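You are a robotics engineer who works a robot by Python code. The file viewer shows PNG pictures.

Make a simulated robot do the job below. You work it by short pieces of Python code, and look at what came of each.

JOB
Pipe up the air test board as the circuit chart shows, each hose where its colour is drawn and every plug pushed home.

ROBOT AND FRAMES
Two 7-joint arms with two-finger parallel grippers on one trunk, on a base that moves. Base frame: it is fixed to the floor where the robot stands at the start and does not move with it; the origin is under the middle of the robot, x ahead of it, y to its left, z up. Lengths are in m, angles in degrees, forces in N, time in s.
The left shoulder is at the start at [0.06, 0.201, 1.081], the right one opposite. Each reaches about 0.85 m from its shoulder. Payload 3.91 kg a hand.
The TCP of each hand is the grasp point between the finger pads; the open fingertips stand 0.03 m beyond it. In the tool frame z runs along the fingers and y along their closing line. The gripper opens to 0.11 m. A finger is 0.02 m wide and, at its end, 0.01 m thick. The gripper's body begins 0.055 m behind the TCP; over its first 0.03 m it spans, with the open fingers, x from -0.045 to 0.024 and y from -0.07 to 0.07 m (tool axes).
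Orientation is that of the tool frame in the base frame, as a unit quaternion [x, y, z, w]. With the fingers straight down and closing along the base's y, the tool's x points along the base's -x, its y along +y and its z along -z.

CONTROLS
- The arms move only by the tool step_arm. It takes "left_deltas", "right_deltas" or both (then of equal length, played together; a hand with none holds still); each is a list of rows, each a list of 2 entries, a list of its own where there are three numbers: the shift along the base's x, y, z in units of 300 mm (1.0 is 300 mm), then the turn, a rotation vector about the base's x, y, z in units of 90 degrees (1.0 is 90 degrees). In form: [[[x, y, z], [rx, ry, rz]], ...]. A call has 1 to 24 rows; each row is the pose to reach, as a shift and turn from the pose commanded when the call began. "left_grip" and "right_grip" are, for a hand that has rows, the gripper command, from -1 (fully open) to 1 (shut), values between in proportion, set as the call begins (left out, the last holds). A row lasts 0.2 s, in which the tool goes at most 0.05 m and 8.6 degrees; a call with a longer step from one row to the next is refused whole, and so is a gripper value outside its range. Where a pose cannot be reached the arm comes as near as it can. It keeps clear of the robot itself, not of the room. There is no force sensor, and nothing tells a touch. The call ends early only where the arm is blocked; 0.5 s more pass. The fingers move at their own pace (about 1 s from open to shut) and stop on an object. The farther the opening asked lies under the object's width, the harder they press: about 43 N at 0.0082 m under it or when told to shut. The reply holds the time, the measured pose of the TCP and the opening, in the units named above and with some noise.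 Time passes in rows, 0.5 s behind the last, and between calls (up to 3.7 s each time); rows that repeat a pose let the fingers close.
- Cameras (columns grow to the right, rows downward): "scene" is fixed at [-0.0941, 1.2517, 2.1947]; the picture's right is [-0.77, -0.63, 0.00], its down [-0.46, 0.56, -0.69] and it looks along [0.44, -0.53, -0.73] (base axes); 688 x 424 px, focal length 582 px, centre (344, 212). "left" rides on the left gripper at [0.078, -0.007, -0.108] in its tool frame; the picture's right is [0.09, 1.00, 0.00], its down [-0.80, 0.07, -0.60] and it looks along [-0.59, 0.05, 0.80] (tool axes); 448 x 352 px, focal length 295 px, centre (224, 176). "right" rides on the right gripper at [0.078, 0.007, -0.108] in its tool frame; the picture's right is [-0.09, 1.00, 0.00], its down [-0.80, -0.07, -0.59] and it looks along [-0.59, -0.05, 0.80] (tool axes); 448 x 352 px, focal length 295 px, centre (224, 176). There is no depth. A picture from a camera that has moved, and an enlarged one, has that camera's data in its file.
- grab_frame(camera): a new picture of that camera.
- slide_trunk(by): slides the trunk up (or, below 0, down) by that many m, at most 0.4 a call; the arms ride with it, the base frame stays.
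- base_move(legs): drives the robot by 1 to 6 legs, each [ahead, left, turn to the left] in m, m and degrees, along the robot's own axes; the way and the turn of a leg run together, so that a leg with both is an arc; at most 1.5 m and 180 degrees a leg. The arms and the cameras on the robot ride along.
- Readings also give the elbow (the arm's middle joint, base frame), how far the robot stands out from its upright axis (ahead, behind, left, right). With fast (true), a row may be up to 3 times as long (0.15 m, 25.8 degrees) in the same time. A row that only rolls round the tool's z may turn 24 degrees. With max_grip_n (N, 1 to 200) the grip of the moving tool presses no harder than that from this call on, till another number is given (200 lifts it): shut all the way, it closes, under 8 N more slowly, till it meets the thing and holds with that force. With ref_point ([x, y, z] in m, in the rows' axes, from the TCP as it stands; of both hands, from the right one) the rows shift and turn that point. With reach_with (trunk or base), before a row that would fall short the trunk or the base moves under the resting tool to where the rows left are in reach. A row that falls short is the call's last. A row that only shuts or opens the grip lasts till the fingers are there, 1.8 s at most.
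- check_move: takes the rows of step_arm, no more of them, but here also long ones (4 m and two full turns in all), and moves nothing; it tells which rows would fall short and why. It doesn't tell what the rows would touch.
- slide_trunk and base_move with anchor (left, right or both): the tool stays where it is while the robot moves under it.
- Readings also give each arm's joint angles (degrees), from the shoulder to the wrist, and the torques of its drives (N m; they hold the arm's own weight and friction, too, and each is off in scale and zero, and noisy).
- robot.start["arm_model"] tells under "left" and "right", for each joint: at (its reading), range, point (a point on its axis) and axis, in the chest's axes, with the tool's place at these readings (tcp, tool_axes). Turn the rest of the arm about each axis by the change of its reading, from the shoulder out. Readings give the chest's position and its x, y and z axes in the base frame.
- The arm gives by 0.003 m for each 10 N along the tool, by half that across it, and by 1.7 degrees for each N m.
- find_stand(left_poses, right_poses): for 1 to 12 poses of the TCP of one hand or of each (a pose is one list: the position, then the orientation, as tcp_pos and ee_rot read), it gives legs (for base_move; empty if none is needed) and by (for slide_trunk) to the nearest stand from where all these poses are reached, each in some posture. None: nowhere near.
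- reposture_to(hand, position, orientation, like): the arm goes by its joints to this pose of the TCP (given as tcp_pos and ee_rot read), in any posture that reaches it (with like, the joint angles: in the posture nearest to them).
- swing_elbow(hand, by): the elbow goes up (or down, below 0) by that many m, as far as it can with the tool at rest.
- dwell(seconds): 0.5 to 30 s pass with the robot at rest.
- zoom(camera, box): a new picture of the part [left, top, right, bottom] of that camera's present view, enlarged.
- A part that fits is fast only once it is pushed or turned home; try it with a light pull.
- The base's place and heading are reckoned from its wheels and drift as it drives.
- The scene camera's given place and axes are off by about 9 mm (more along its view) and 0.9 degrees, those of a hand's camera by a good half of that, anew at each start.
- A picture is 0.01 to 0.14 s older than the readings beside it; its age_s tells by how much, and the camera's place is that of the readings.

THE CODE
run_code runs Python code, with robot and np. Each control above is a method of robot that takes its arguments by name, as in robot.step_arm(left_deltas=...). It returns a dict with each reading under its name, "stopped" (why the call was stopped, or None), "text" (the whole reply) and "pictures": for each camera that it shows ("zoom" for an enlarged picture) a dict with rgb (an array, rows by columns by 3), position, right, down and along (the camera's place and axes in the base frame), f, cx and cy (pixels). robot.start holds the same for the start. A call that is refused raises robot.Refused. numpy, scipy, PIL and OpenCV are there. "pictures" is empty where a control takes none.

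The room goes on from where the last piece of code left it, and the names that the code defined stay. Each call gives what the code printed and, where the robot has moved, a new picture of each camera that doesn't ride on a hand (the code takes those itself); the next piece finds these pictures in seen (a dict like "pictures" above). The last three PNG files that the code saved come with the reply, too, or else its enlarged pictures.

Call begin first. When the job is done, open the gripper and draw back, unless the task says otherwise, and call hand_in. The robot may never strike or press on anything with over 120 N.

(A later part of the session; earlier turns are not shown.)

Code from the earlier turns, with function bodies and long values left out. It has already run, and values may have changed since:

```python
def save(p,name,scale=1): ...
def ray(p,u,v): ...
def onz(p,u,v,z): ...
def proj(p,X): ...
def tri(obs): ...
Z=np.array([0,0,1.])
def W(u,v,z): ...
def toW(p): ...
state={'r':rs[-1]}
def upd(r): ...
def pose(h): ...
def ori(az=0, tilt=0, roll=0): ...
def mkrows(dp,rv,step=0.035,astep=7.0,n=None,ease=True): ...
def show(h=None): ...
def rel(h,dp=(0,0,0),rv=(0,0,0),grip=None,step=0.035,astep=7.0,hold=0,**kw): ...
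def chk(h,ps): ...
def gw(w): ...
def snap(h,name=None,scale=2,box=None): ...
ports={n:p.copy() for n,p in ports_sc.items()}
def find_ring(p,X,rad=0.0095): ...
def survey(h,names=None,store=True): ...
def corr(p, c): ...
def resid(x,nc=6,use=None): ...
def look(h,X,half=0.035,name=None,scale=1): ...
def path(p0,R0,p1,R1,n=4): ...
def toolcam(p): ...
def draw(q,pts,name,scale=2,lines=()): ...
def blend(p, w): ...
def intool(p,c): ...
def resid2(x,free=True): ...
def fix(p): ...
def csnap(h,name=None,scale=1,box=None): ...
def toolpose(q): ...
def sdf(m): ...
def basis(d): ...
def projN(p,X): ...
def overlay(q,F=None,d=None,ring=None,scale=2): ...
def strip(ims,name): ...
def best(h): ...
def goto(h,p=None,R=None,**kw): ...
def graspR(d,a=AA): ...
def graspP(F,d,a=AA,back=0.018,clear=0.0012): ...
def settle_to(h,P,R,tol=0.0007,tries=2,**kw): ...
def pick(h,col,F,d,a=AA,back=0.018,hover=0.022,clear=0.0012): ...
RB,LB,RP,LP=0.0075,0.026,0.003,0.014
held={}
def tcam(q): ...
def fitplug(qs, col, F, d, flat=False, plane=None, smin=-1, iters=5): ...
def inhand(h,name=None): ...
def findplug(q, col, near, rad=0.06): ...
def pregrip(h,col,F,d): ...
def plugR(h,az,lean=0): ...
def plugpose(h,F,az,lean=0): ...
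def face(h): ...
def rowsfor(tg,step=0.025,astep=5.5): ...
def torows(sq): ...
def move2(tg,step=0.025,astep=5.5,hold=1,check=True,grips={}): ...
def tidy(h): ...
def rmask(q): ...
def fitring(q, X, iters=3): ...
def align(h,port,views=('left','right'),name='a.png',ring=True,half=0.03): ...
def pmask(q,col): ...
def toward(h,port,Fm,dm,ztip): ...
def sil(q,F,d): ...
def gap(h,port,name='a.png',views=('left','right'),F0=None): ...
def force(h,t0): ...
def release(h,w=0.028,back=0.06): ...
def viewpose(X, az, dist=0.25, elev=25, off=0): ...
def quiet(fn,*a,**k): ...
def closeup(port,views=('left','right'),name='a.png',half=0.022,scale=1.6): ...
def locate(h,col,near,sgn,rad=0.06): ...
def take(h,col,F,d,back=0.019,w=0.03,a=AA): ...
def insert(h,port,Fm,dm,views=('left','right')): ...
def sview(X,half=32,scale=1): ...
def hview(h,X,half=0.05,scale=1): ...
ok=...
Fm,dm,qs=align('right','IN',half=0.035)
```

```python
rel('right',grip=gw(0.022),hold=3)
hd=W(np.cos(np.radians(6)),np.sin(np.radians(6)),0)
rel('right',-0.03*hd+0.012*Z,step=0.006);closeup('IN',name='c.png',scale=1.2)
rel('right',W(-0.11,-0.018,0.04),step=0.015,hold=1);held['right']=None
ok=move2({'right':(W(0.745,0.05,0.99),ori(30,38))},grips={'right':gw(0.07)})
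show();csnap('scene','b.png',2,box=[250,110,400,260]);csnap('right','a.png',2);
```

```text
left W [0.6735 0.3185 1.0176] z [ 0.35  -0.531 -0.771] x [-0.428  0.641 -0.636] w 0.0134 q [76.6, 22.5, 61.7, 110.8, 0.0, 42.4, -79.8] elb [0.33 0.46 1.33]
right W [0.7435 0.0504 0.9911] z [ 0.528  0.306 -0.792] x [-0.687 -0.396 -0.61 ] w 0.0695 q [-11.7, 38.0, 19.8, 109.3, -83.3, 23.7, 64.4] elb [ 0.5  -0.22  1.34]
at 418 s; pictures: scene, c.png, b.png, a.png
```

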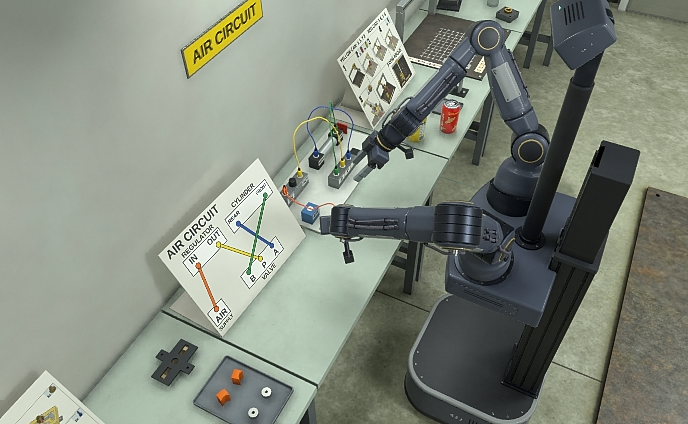

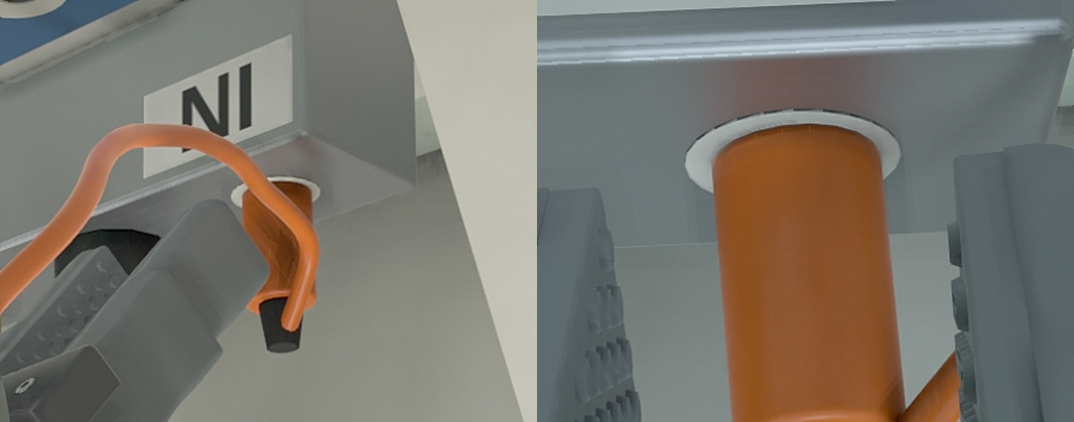

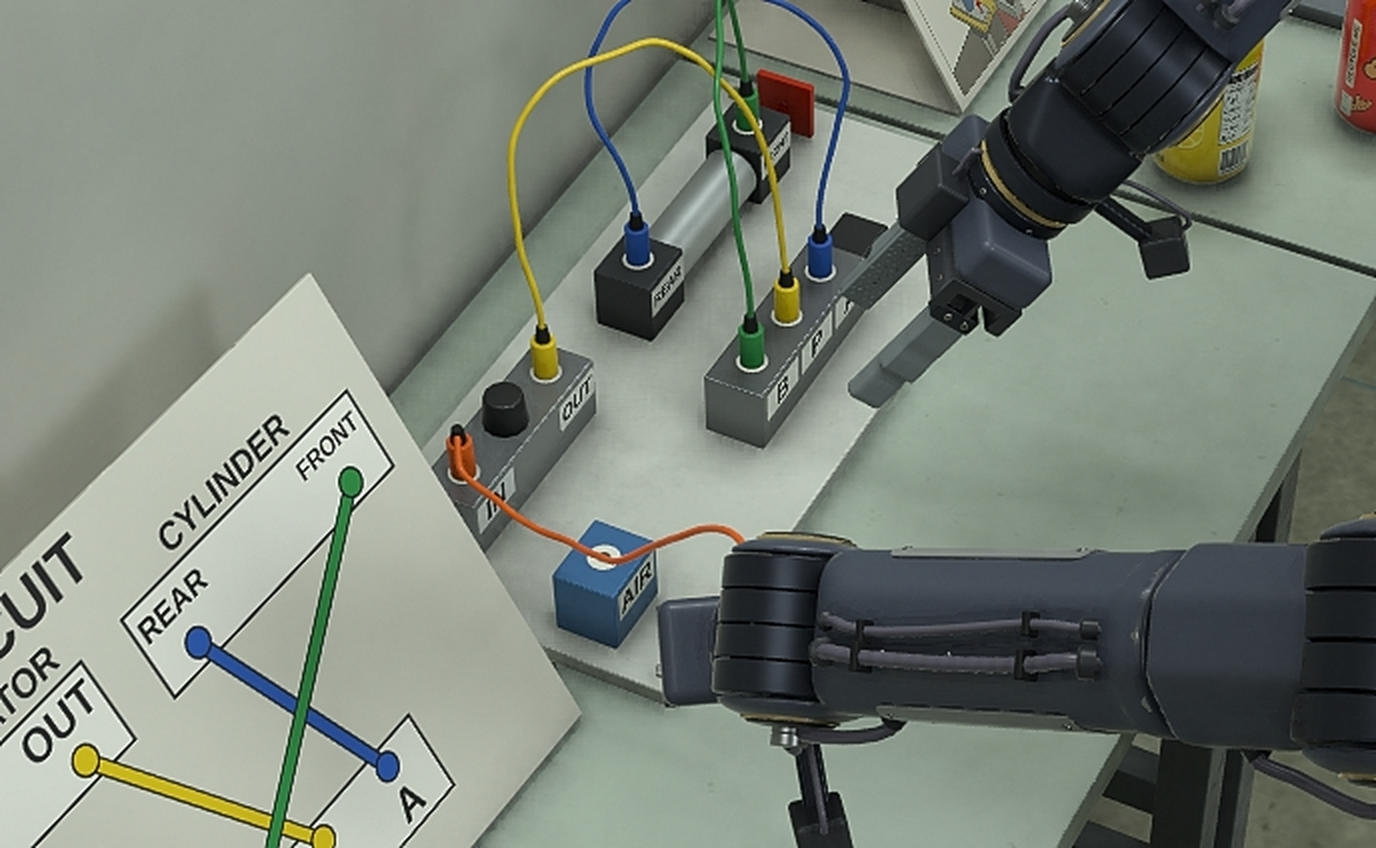

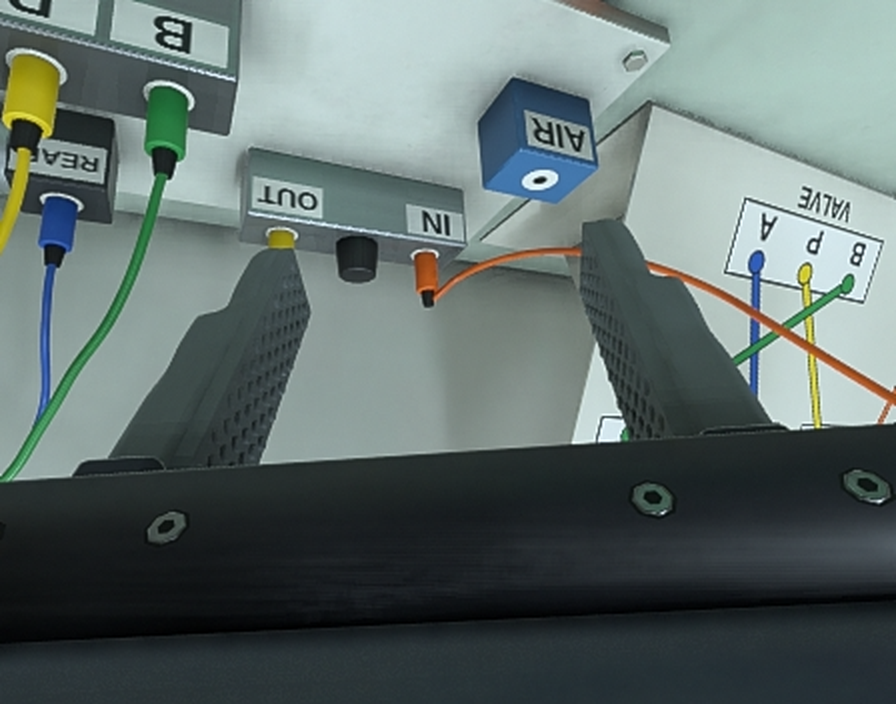

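```python
ok=move2({'right':(W(0.745,0.0,0.99),ori(48,50))})
ok=move2({'left':plugpose('left',W(0.745,0.24,1.07),-25,25)},step=0.015)
if ok: ok=move2({'left':plugpose('left',W(0.82,0.185,1.15),-12,40)},step=0.015,hold=3)
show();csnap('scene','b.png',2,box=[240,100,390,250]);csnap('right','a.png',2);
```

```text
left W [0.8249 0.1838 1.1879] z [-0.001  0.004 -1.   ] x [-0.979  0.203  0.002] w 0.0134 q [-5.5, 46.5, 31.4, 39.0, -41.4, 106.2, 9.0] elb [0.54 0.29 1.3 ]
right W [ 0.746  -0.0014  0.9879] z [ 0.51   0.571 -0.644] x [-0.435 -0.475 -0.765] w 0.0695 q [15.6, 36.8, 32.8, 115.8, -122.5, 4.4, 73.4] elb [ 0.49 -0.32  1.31]
at 425 s; pictures: scene, b.png, a.png
```

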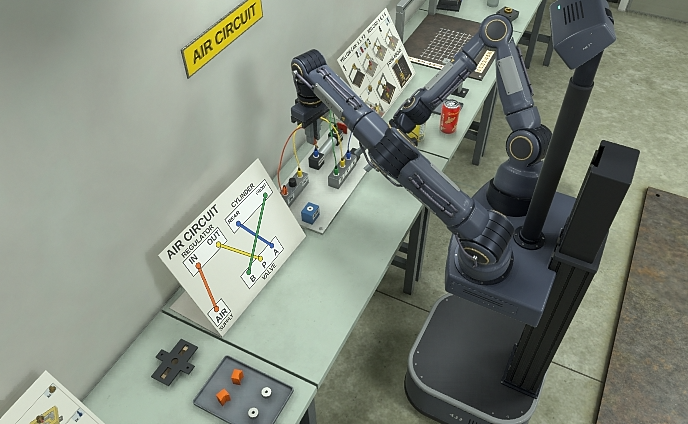

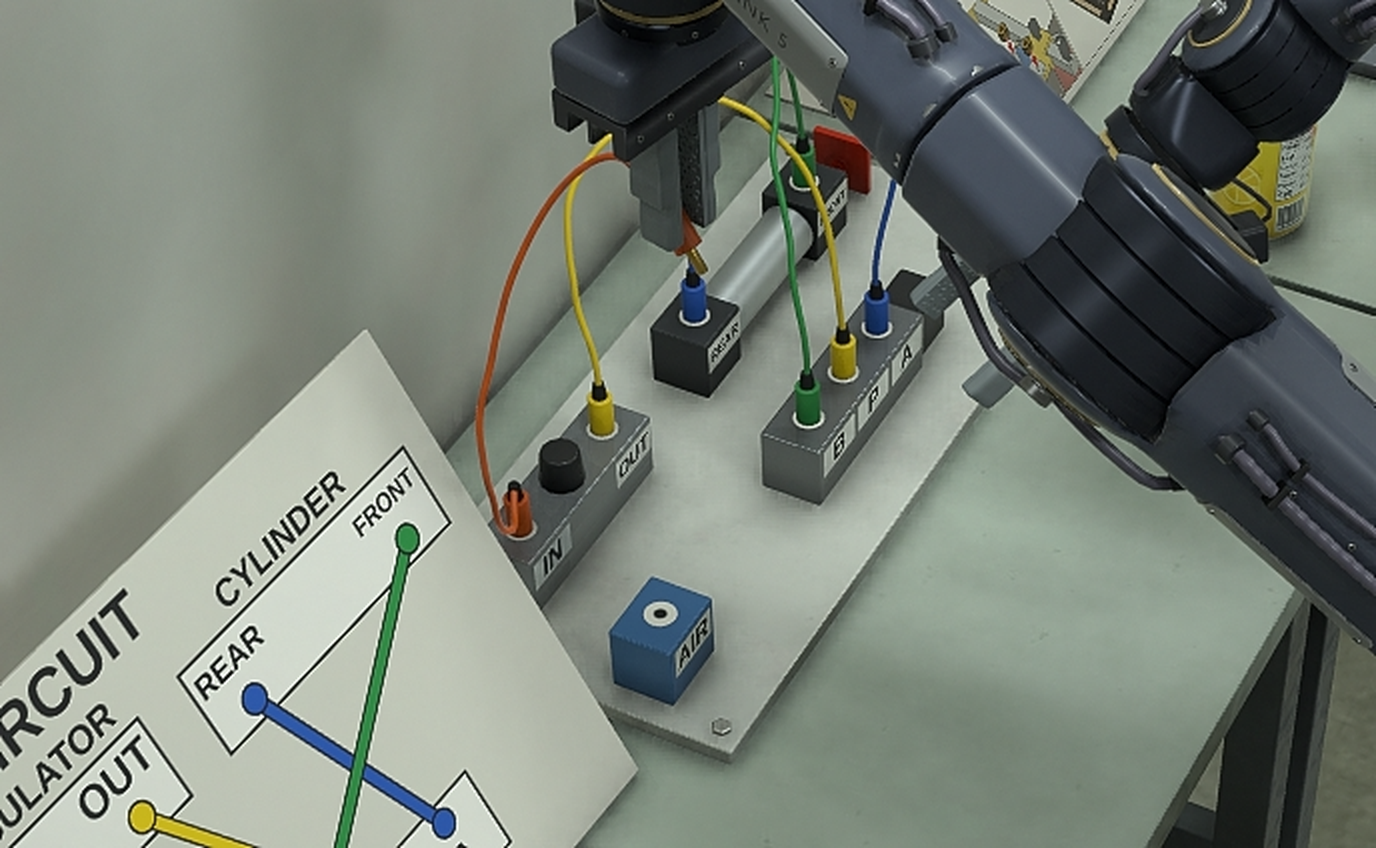

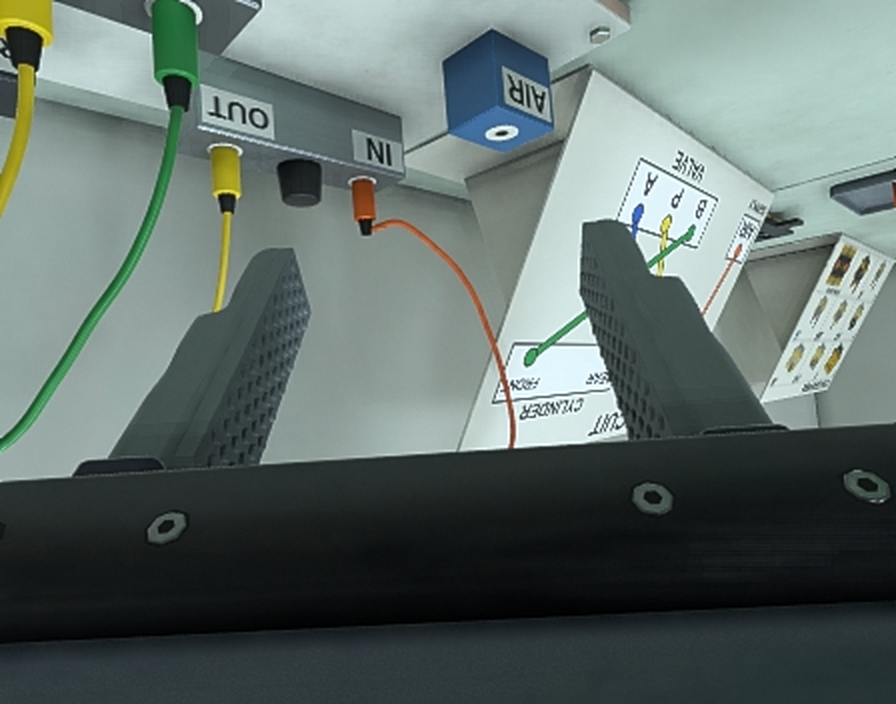

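```python
A_=[];B_=[]
Xv=ports['IN']+0.05*Z
def both(lbl):
    A_.append(sview(ports['IN']+0.09*Z,40,0.62));im=hview('right',Xv,0.075);B_.append(im.rotate(180))
both(0)
for az in (-12,25,50):
    ok=move2({'left':plugpose('left',W(0.83,0.18,1.11),az,0)},astep=4,hold=4)
    if not ok: break
    both(az)
strip(A_,'a.png');strip(B_,'b.png');show()
```

```text
left W [0.8188 0.1661 1.1433] z [ 0.412  0.495 -0.765] x [-0.49  -0.587 -0.644] w 0.0134 q [-18.4, 37.8, 16.2, 75.7, -67.6, 82.7, 96.5] elb [0.49 0.26 1.35]
right W [ 0.7462 -0.0017  0.9878] z [ 0.51   0.571 -0.644] x [-0.435 -0.475 -0.765] w 0.0695 q [15.4, 36.7, 32.6, 115.7, -122.4, 4.2, 73.4] elb [ 0.49 -0.31  1.32]
at 434 s; pictures: scene, a.png, b.png
```

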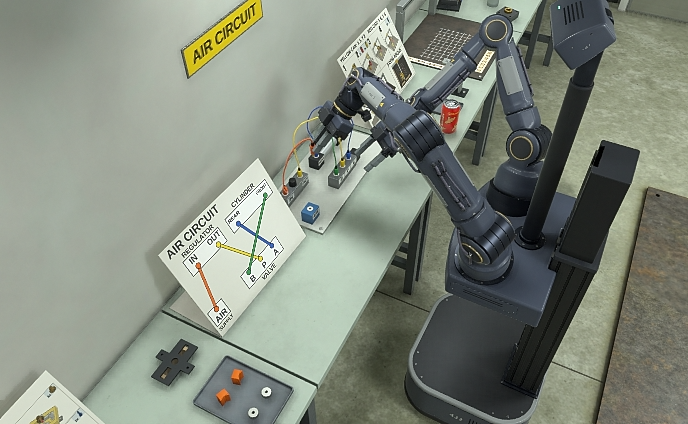

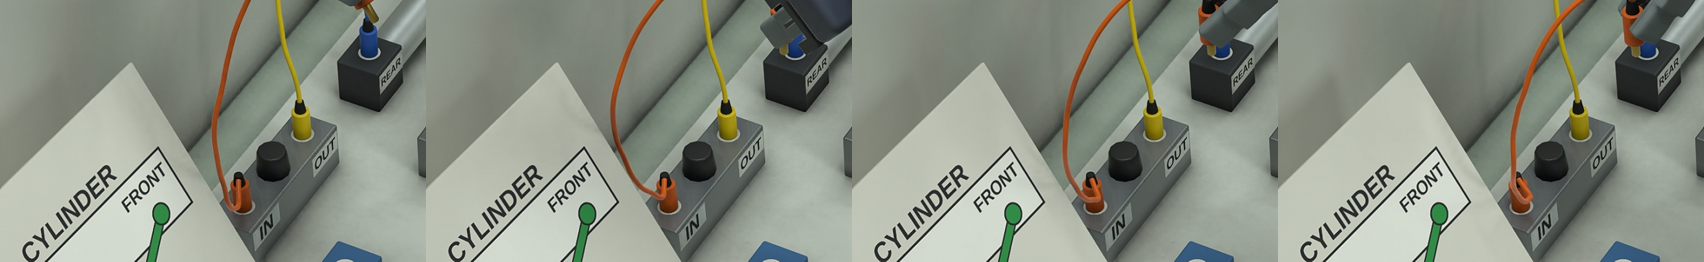

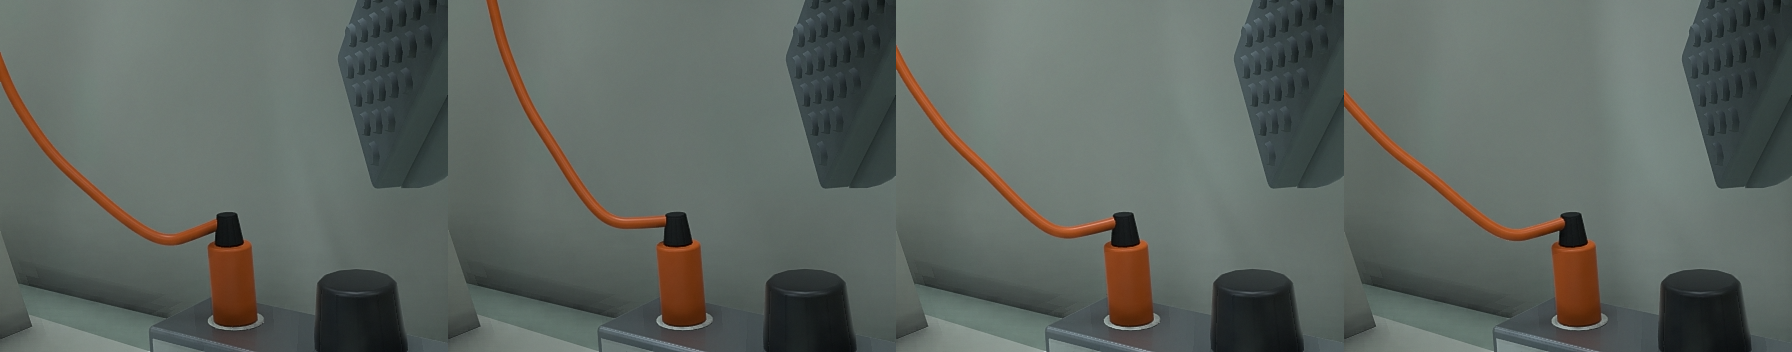

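```python
ok=move2({'left':plugpose('left',W(0.845,0.175,1.02),-10,0)},step=0.015)
if ok: ok=move2({'left':plugpose('left',ports['AIR']+0.07*Z,-10,0)},step=0.012)
if ok: ok=move2({'left':plugpose('left',ports['AIR']+0.028*Z,-10,0)},step=0.012)
show();csnap('scene','b.png',2,box=[250,120,380,250]);csnap('right','c.png',2)
Fm,dm,qs=align('left','AIR',half=0.04)
```

```text
left W [0.8443 0.1748 0.92  ] z [ 0.634 -0.116 -0.765] x [-0.754  0.127 -0.644] w 0.0134 q [7.9, 45.6, 16.4, 101.1, -109.0, 21.3, 85.2] elb [0.54 0.34 1.29]
right W [ 0.7461 -0.0013  0.9879] z [ 0.51   0.571 -0.644] x [-0.435 -0.475 -0.765] w 0.0695 q [15.5, 36.7, 32.7, 115.7, -122.5, 4.3, 73.4] elb [ 0.5  -0.31  1.31]
left ring shift [-0.56  2.15] 1.0 0.06
right ring shift [-0.91 -0.28] 1.0 0.03
face-port [ 1.89 -0.38 27.98] tip-port [ 1.59 -0.6  13.99] dir [-0.021 -0.015 -1.   ] fit 0.52 | model face [ 2.23 -0.81 30.16] [ 0.003 -0.007 -1.   ]
at 440 s; pictures: scene, b.png, c.png, a.png
```

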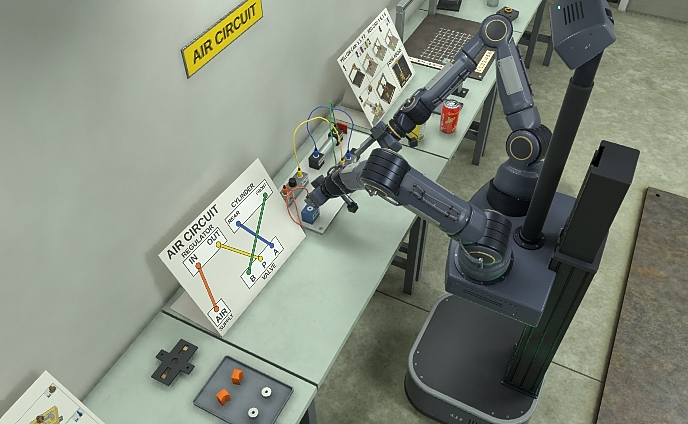

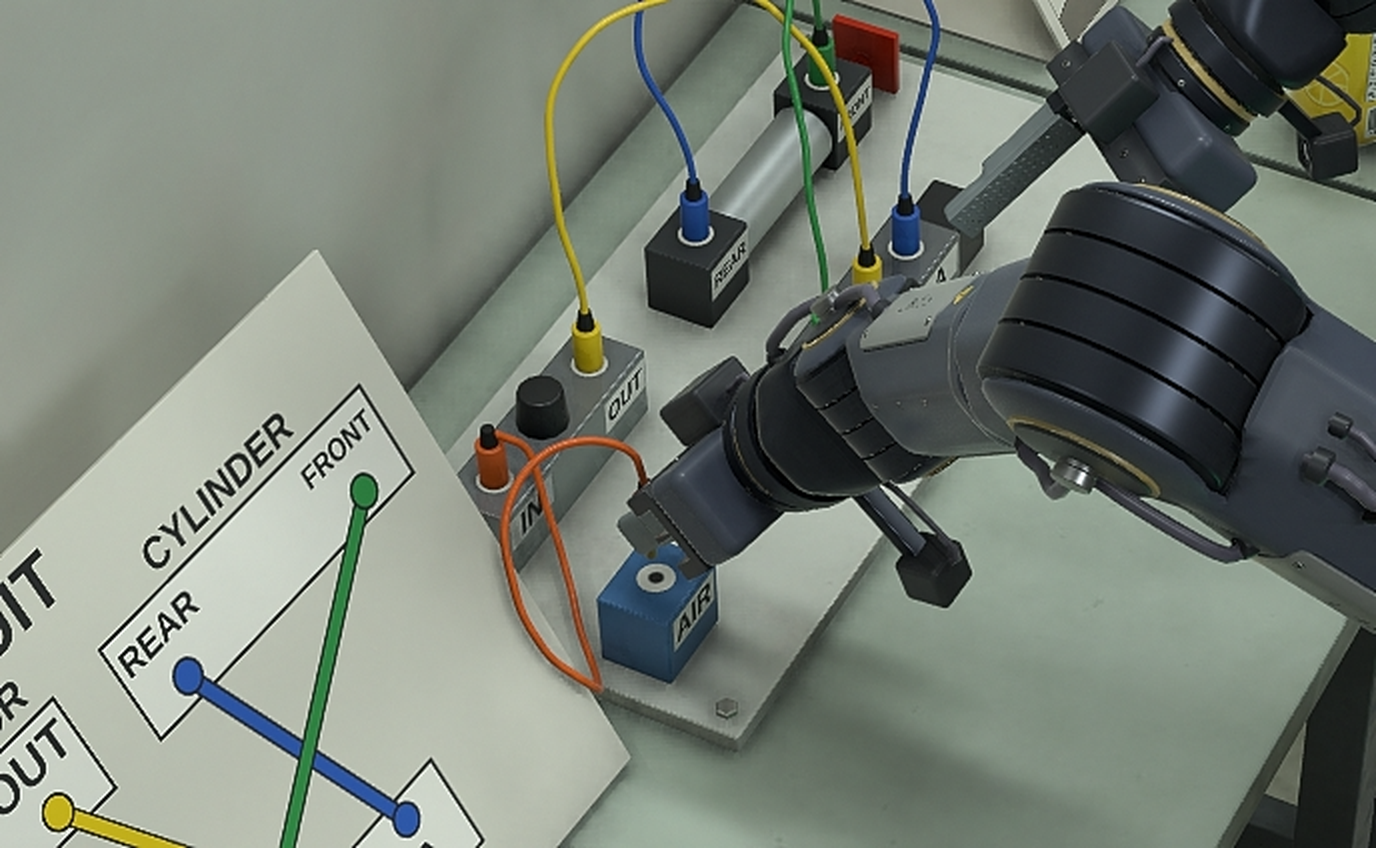

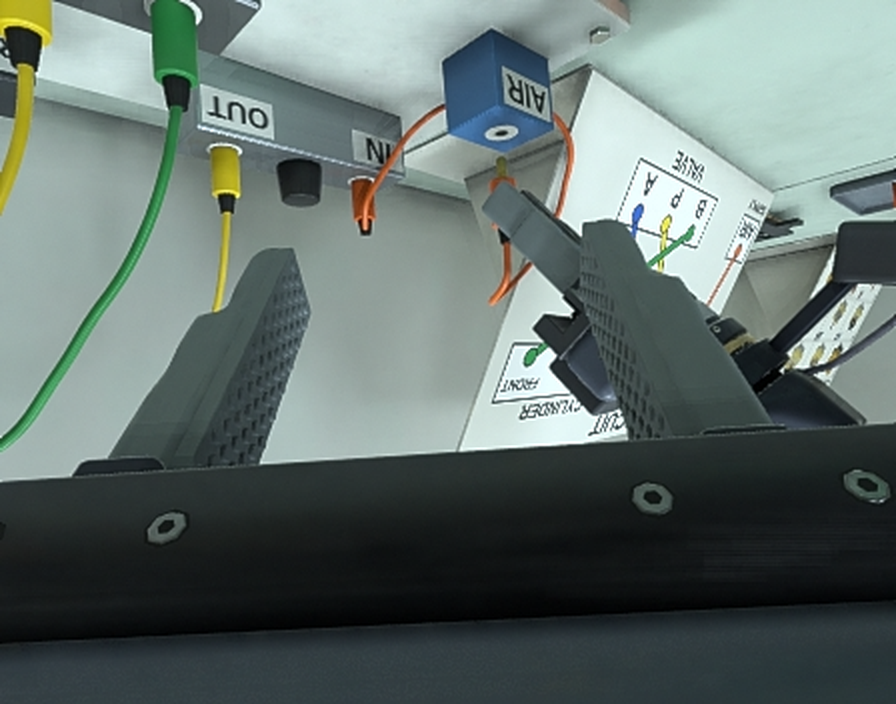

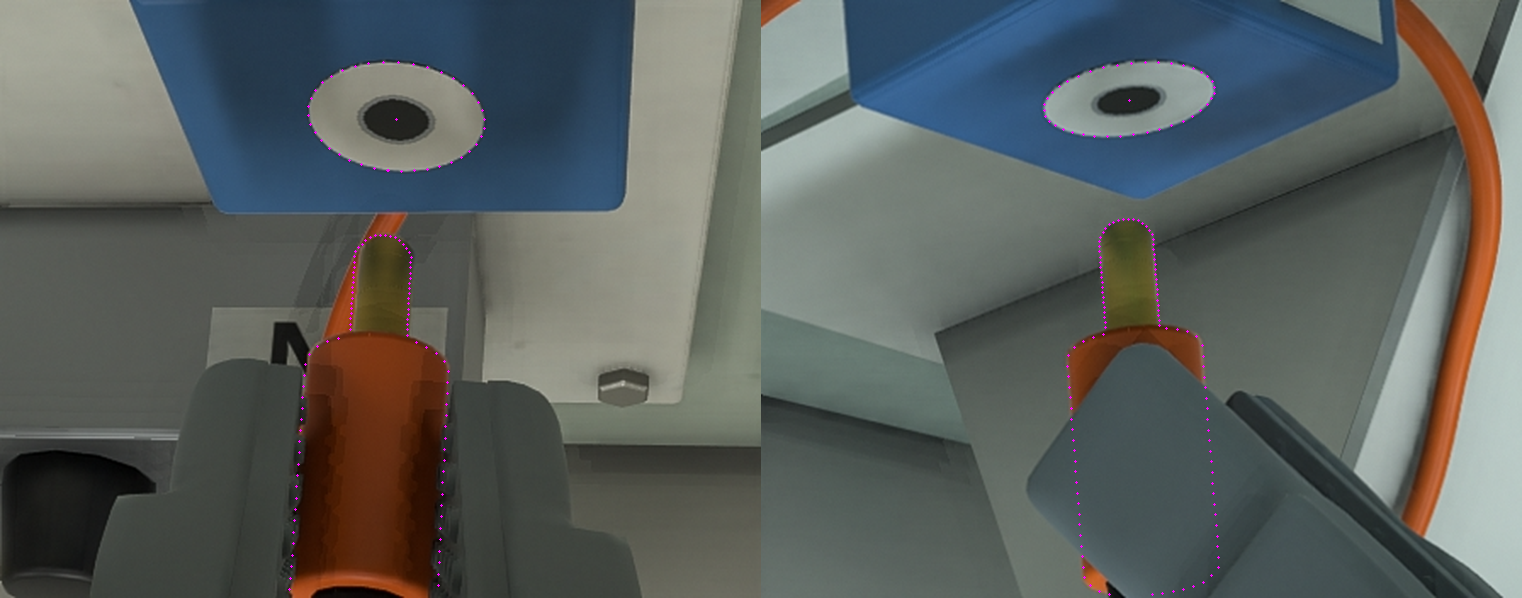

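```python
for i in range(4):
    toward('left','AIR',Fm,dm,0.003)
    Fm,dm,qs=quiet(align,'left','AIR',half=0.035,name='c.png');tip=Fm+LP*dm-ports['AIR'];print((toW(tip)*1000).round(1),toW(dm).round(3))
    if np.linalg.norm(tip[:2])<0.0007: break
t0=np.array(state['r']['left_joint torques'])
if np.linalg.norm(tip[:2])<0.0007:
    toward('left','AIR',Fm,dm,-0.0095);print(force('left',t0),(toW(face('left')[0]-ports['AIR'])*1000).round(1))
    ims=closeup('AIR',name=None,scale=1)
    strip(ims,'a.png')
csnap('scene','b.png',1,box=[250,120,380,250]);
```

```text
[-0.2  0.7  2.2] [-0.005  0.002 -1.   ]
[ 0.2 -0.3  2.7] [-0.001  0.001 -1.   ]
[ 1.8 -0.1  2.2] [-0.2 -0.5  7.4]
at 443 s; pictures: scene, c.png, a.png, b.png
```

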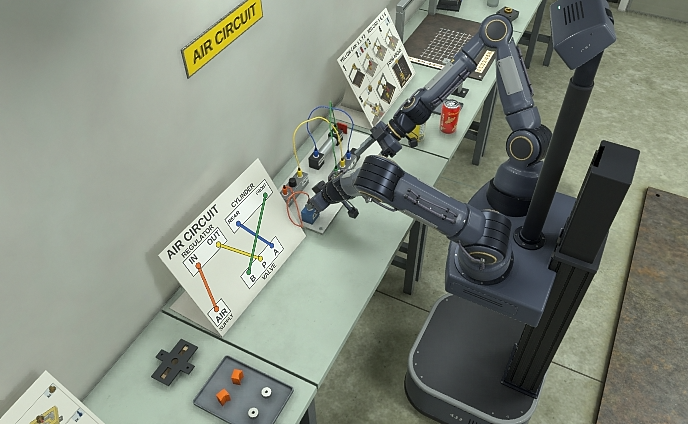

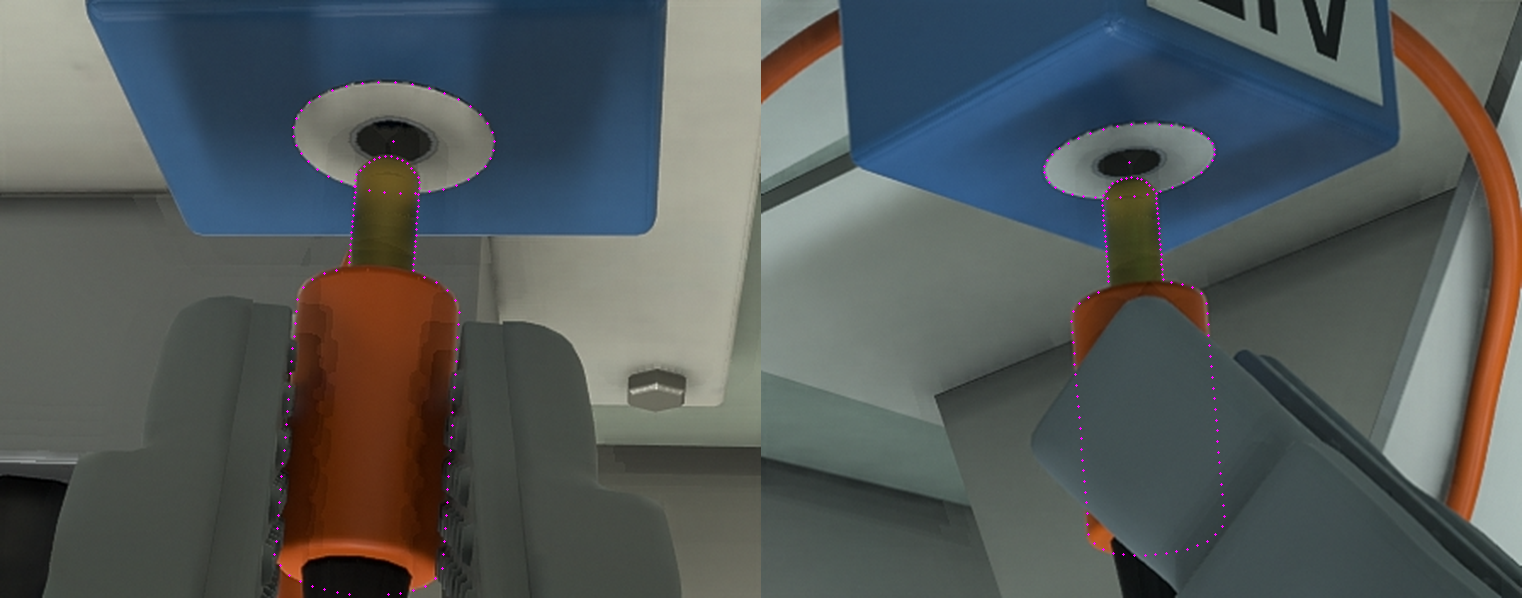

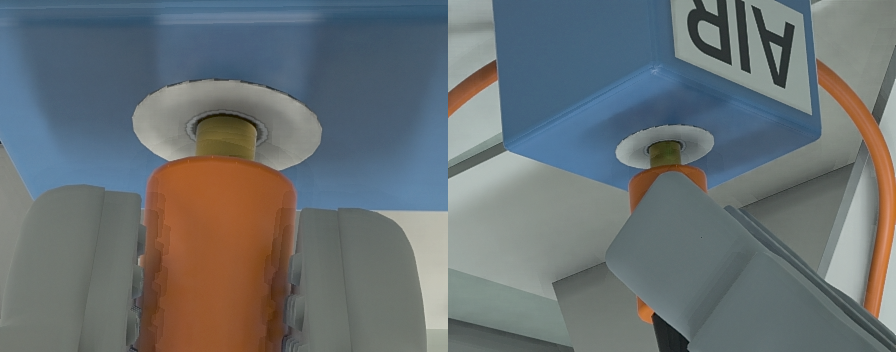

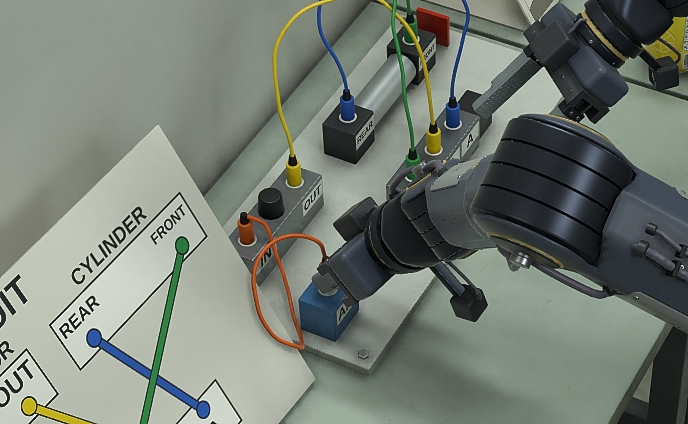

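```python
rel('left',-0.001*Z,hold=1)
rel('left',grip=gw(0.0185),hold=3);upd(robot.dwell(seconds=2))
strip(closeup('AIR',name=None,scale=1,half=0.03)+[hview('right',ports['IN']+0.03*Z,0.075)],'a.png')
csnap('scene','b.png',1,box=[250,120,380,250]);
```

```text
at 447 s; pictures: scene, a.png, b.png
```

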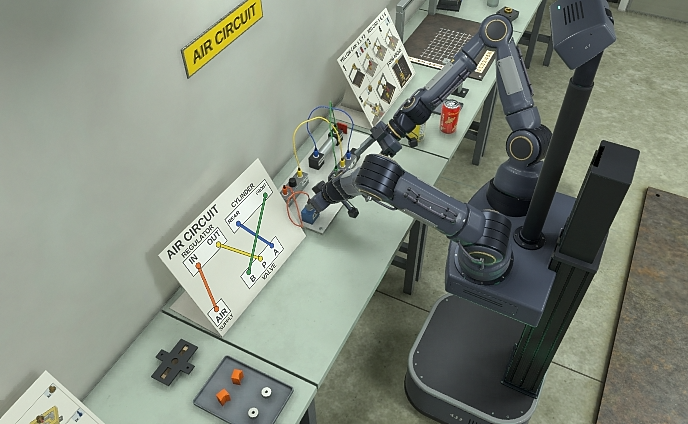

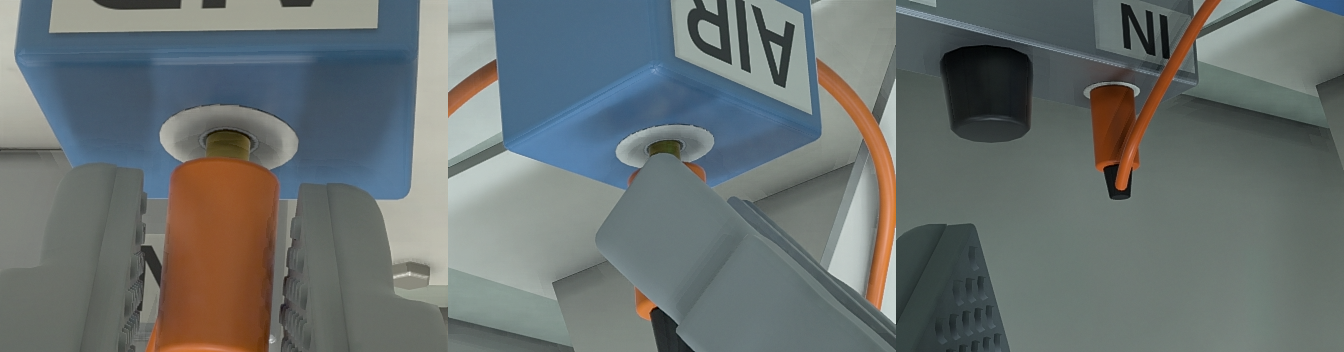

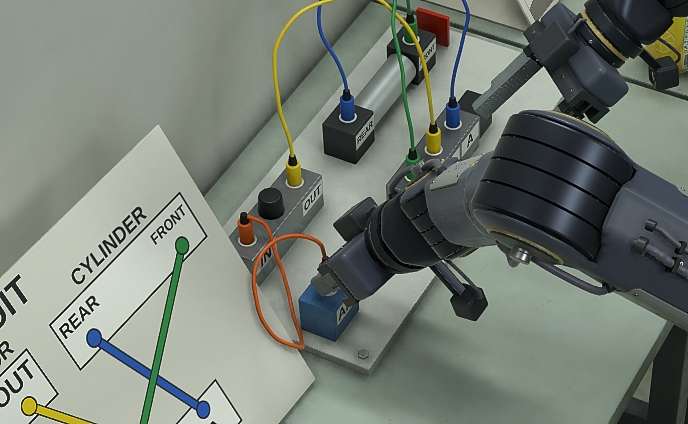

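```python
FA=ports['AIR']+0.0068*Z
Ttot=0
def stroke(a0,a1):
    global Ttot
    rel('left',grip=gw(0.021),hold=1)
    if not move2({'left':plugpose('left',FA,a0,0)},astep=6): return False
    settle_to('left',*plugpose('left',FA,a0,0),tol=0.001,tries=1)
    rel('left',grip=gw(0.0125),hold=3)
    P,R=best('left');ref=FA-P
    rel('left',rv=np.radians(a1-a0)*Z,astep=5,hold=1,ref_point=[float(x) for x in ref]);Ttot+=a1-a0
    print('T',Ttot,'w',state['r']['left_grip_width'],'face',(toW(face('left')[0]-ports['AIR'])*1000).round(1),state['r']['left_joint angles'])
    return True
def shot():
    A_.append(sview(W(0.91,0.17,0.92),40,0.62));B_.append(hview('right',W(0.92,0.165,0.89),0.10).rotate(180))
A_=[];B_=[]
print(chk('left',[plugpose('left',FA,-20,0),plugpose('left',FA,10,0),plugpose('left',FA,35,0)]))
stroke(-15,35);shot()
stroke(-15,35);shot()
strip(A_,'a.png');strip(B_,'b.png')
```

```text
every row is in reach
T 50 w 0.0141 face [-0.5 -1.1  6.9] [-3.1, 58.4, 19.8, 90.3, -97.6, 59.7, 116.4]
T 100 w 0.0141 face [ 0.5 -0.4  7.5] [-3.3, 58.7, 19.6, 89.6, -97.1, 60.1, 116.1]
at 460 s; pictures: scene, a.png, b.png
```

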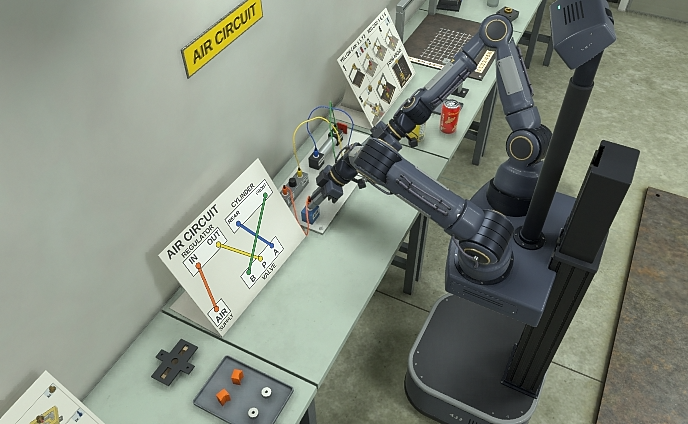

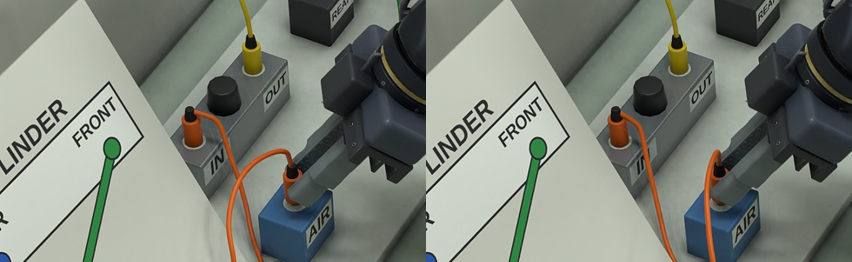

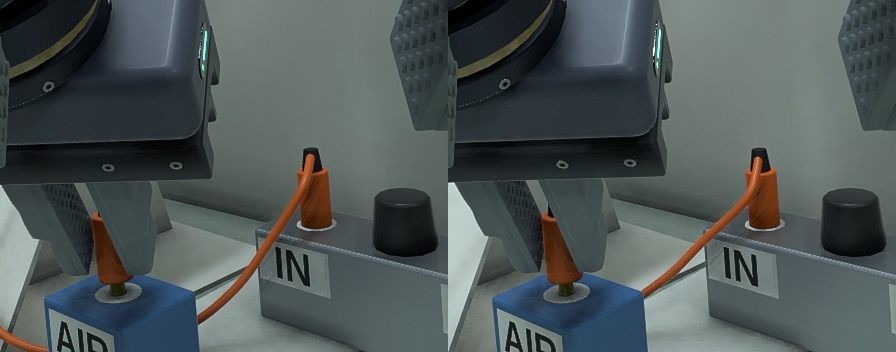

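```python
csnap('scene','a.png',2,box=[265,165,345,245]);csnap('right','b.png',2);csnap('left','c.png',2);
```

```text
at 460 s; pictures: a.png, b.png, c.png
```

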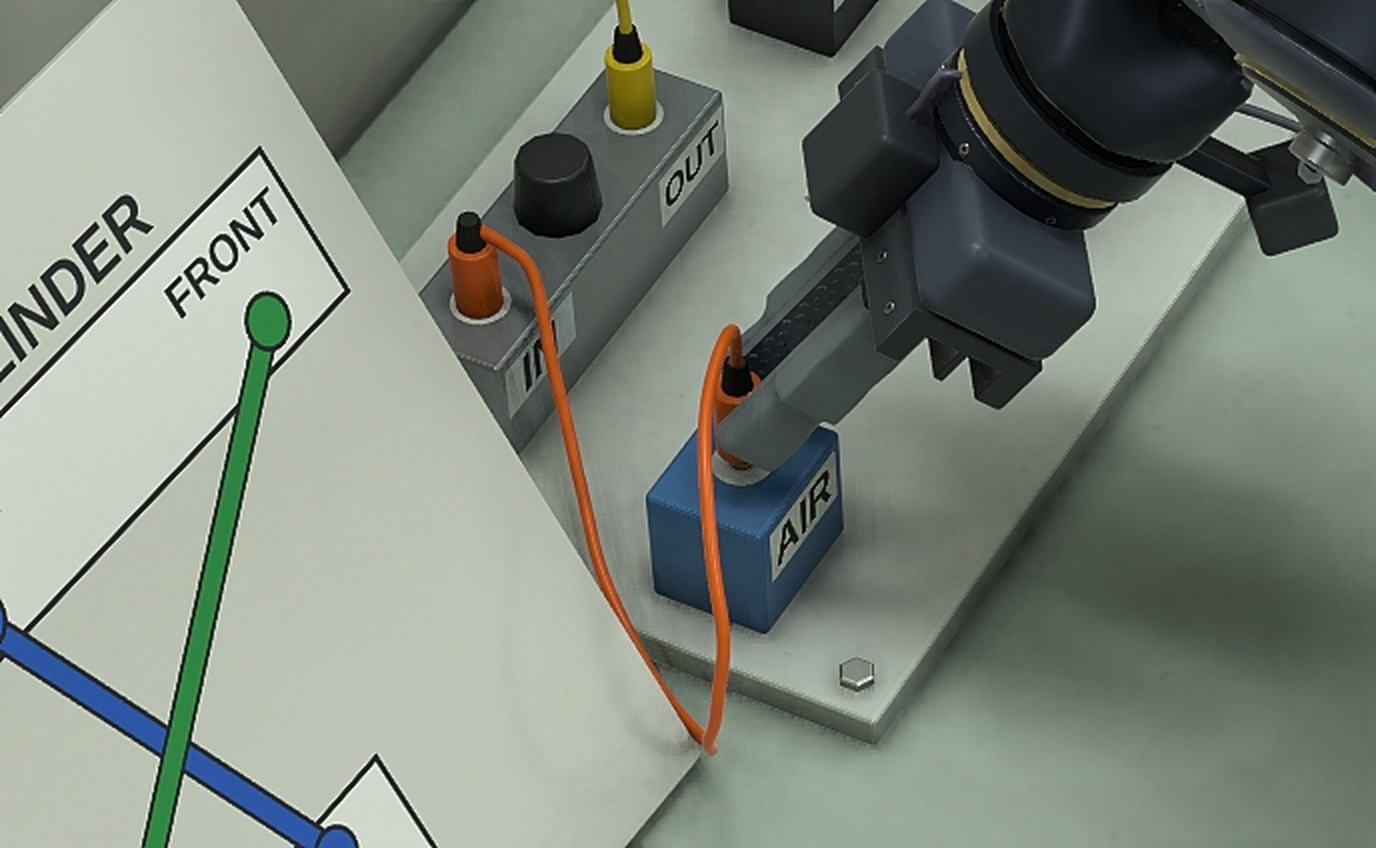

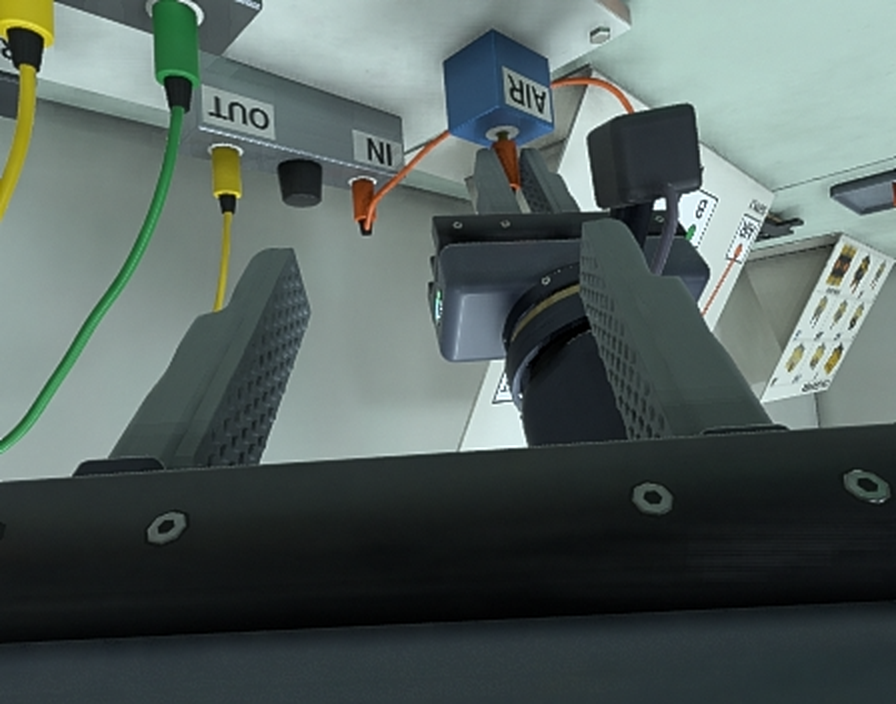

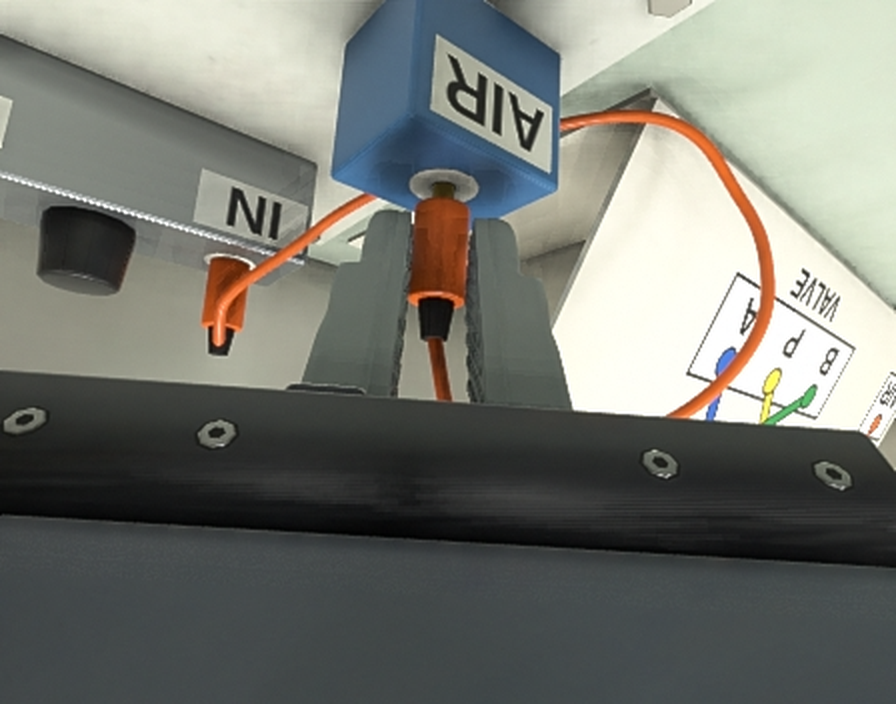

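```python
def shot():
    A_.append(sview(W(0.91,0.17,0.90),46,0.62));B_.append(hview('right',W(0.92,0.165,0.89),0.10).rotate(180))
A_=[];B_=[]
for i in range(4):
    if not stroke(35,-15): break
    shot()
strip(A_,'a.png');strip(B_,'b.png')
```

```text
T 50 w 0.0142 face [-0.3 -1.4  6.6] [11.4, 48.3, 17.5, 100.8, -115.4, 18.1, 84.3]
T 0 w 0.0138 face [0.3 0.4 7.9] [11.4, 48.2, 17.7, 100.8, -115.6, 18.5, 84.4]
T -50 w 0.0141 face [-0.1 -0.1  6.1] [12.3, 48.2, 18.5, 100.8, -114.8, 18.2, 83.3]
T -100 w 0.0144 face [-0.4 -0.8  6. ] [12.7, 48.7, 19.4, 101.0, -116.0, 19.5, 84.0]
at 490 s; pictures: scene, a.png, b.png
```

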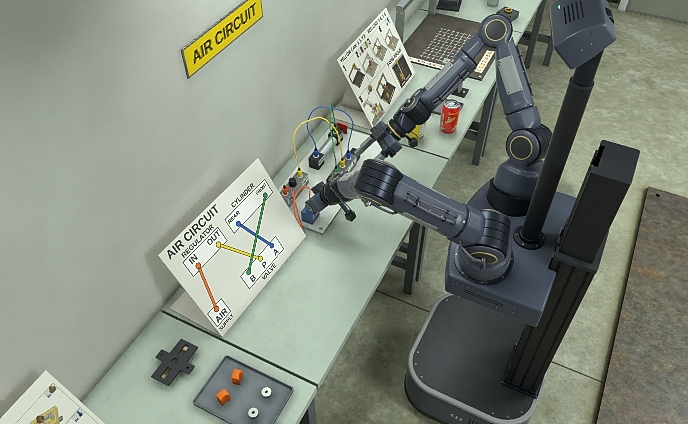

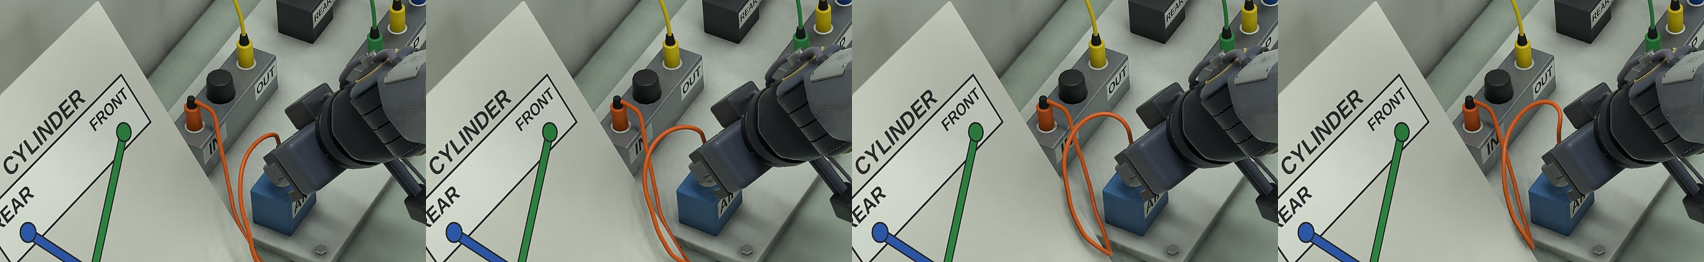

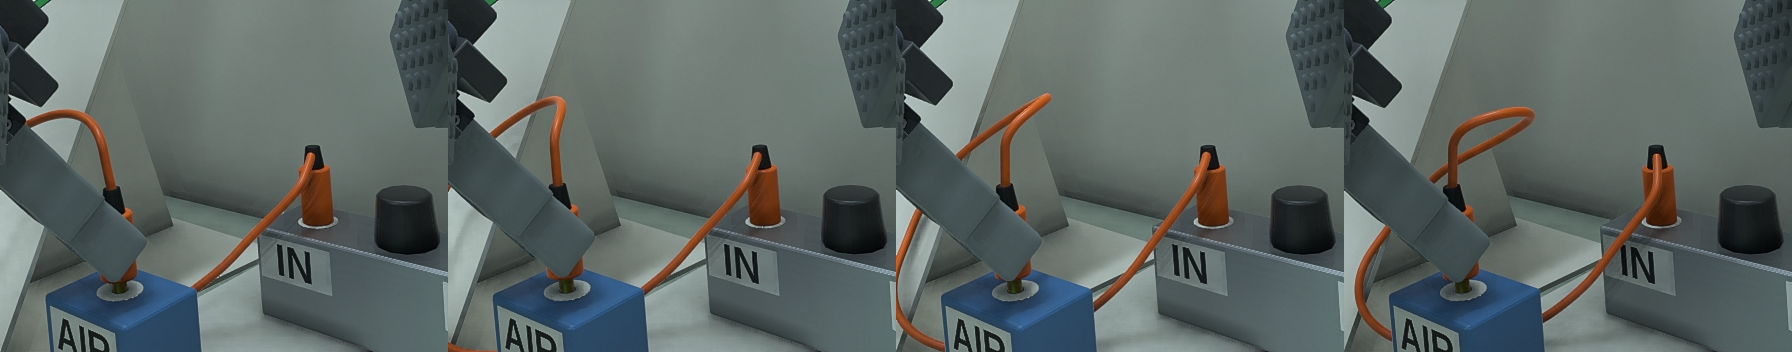

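```python
rel('left',grip=1,hold=3)
F,d,qt=inhand('left');held['left'].update(F=F,d=d);tidy('left')
rel('left',0.02*Z,step=0.004)
A_=[];B_=[]
def both():
    A_.append(sview(ports['IN']+0.09*Z,44,0.62));B_.append(hview('right',ports['IN']+0.05*Z,0.075).rotate(180))
ok=move2({'left':plugpose('left',W(0.83,0.17,1.0),-15,0)},step=0.012)
if ok: ok=move2({'left':plugpose('left',W(0.83,0.175,1.11),-15,0)},step=0.012,hold=3);both()
for az in (-55,-95):
    if ok: ok=move2({'left':plugpose('left',W(0.83,0.175,1.11),az,0)},astep=4,hold=4);both()
strip(A_,'a.png');strip(B_,'b.png');show()
```

```text
in hand [0.0023 0.0001 0.0322] [ 0.642 -0.02   0.767] ang 39.9 0.38
left W [0.8317 0.1934 1.1357] z [-0.057 -0.641 -0.766] x [ 0.067  0.763 -0.643] w 0.0137 q [25.5, 54.8, 66.9, 50.3, -29.5, 93.0, -72.8] elb [0.55 0.41 1.22]
right W [ 0.7456 -0.0012  0.989 ] z [ 0.51   0.571 -0.644] x [-0.435 -0.475 -0.765] w 0.0695 q [15.6, 36.8, 32.7, 115.8, -122.5, 4.3, 73.4] elb [ 0.49 -0.31  1.32]
at 505 s; pictures: scene, a.png, b.png
```

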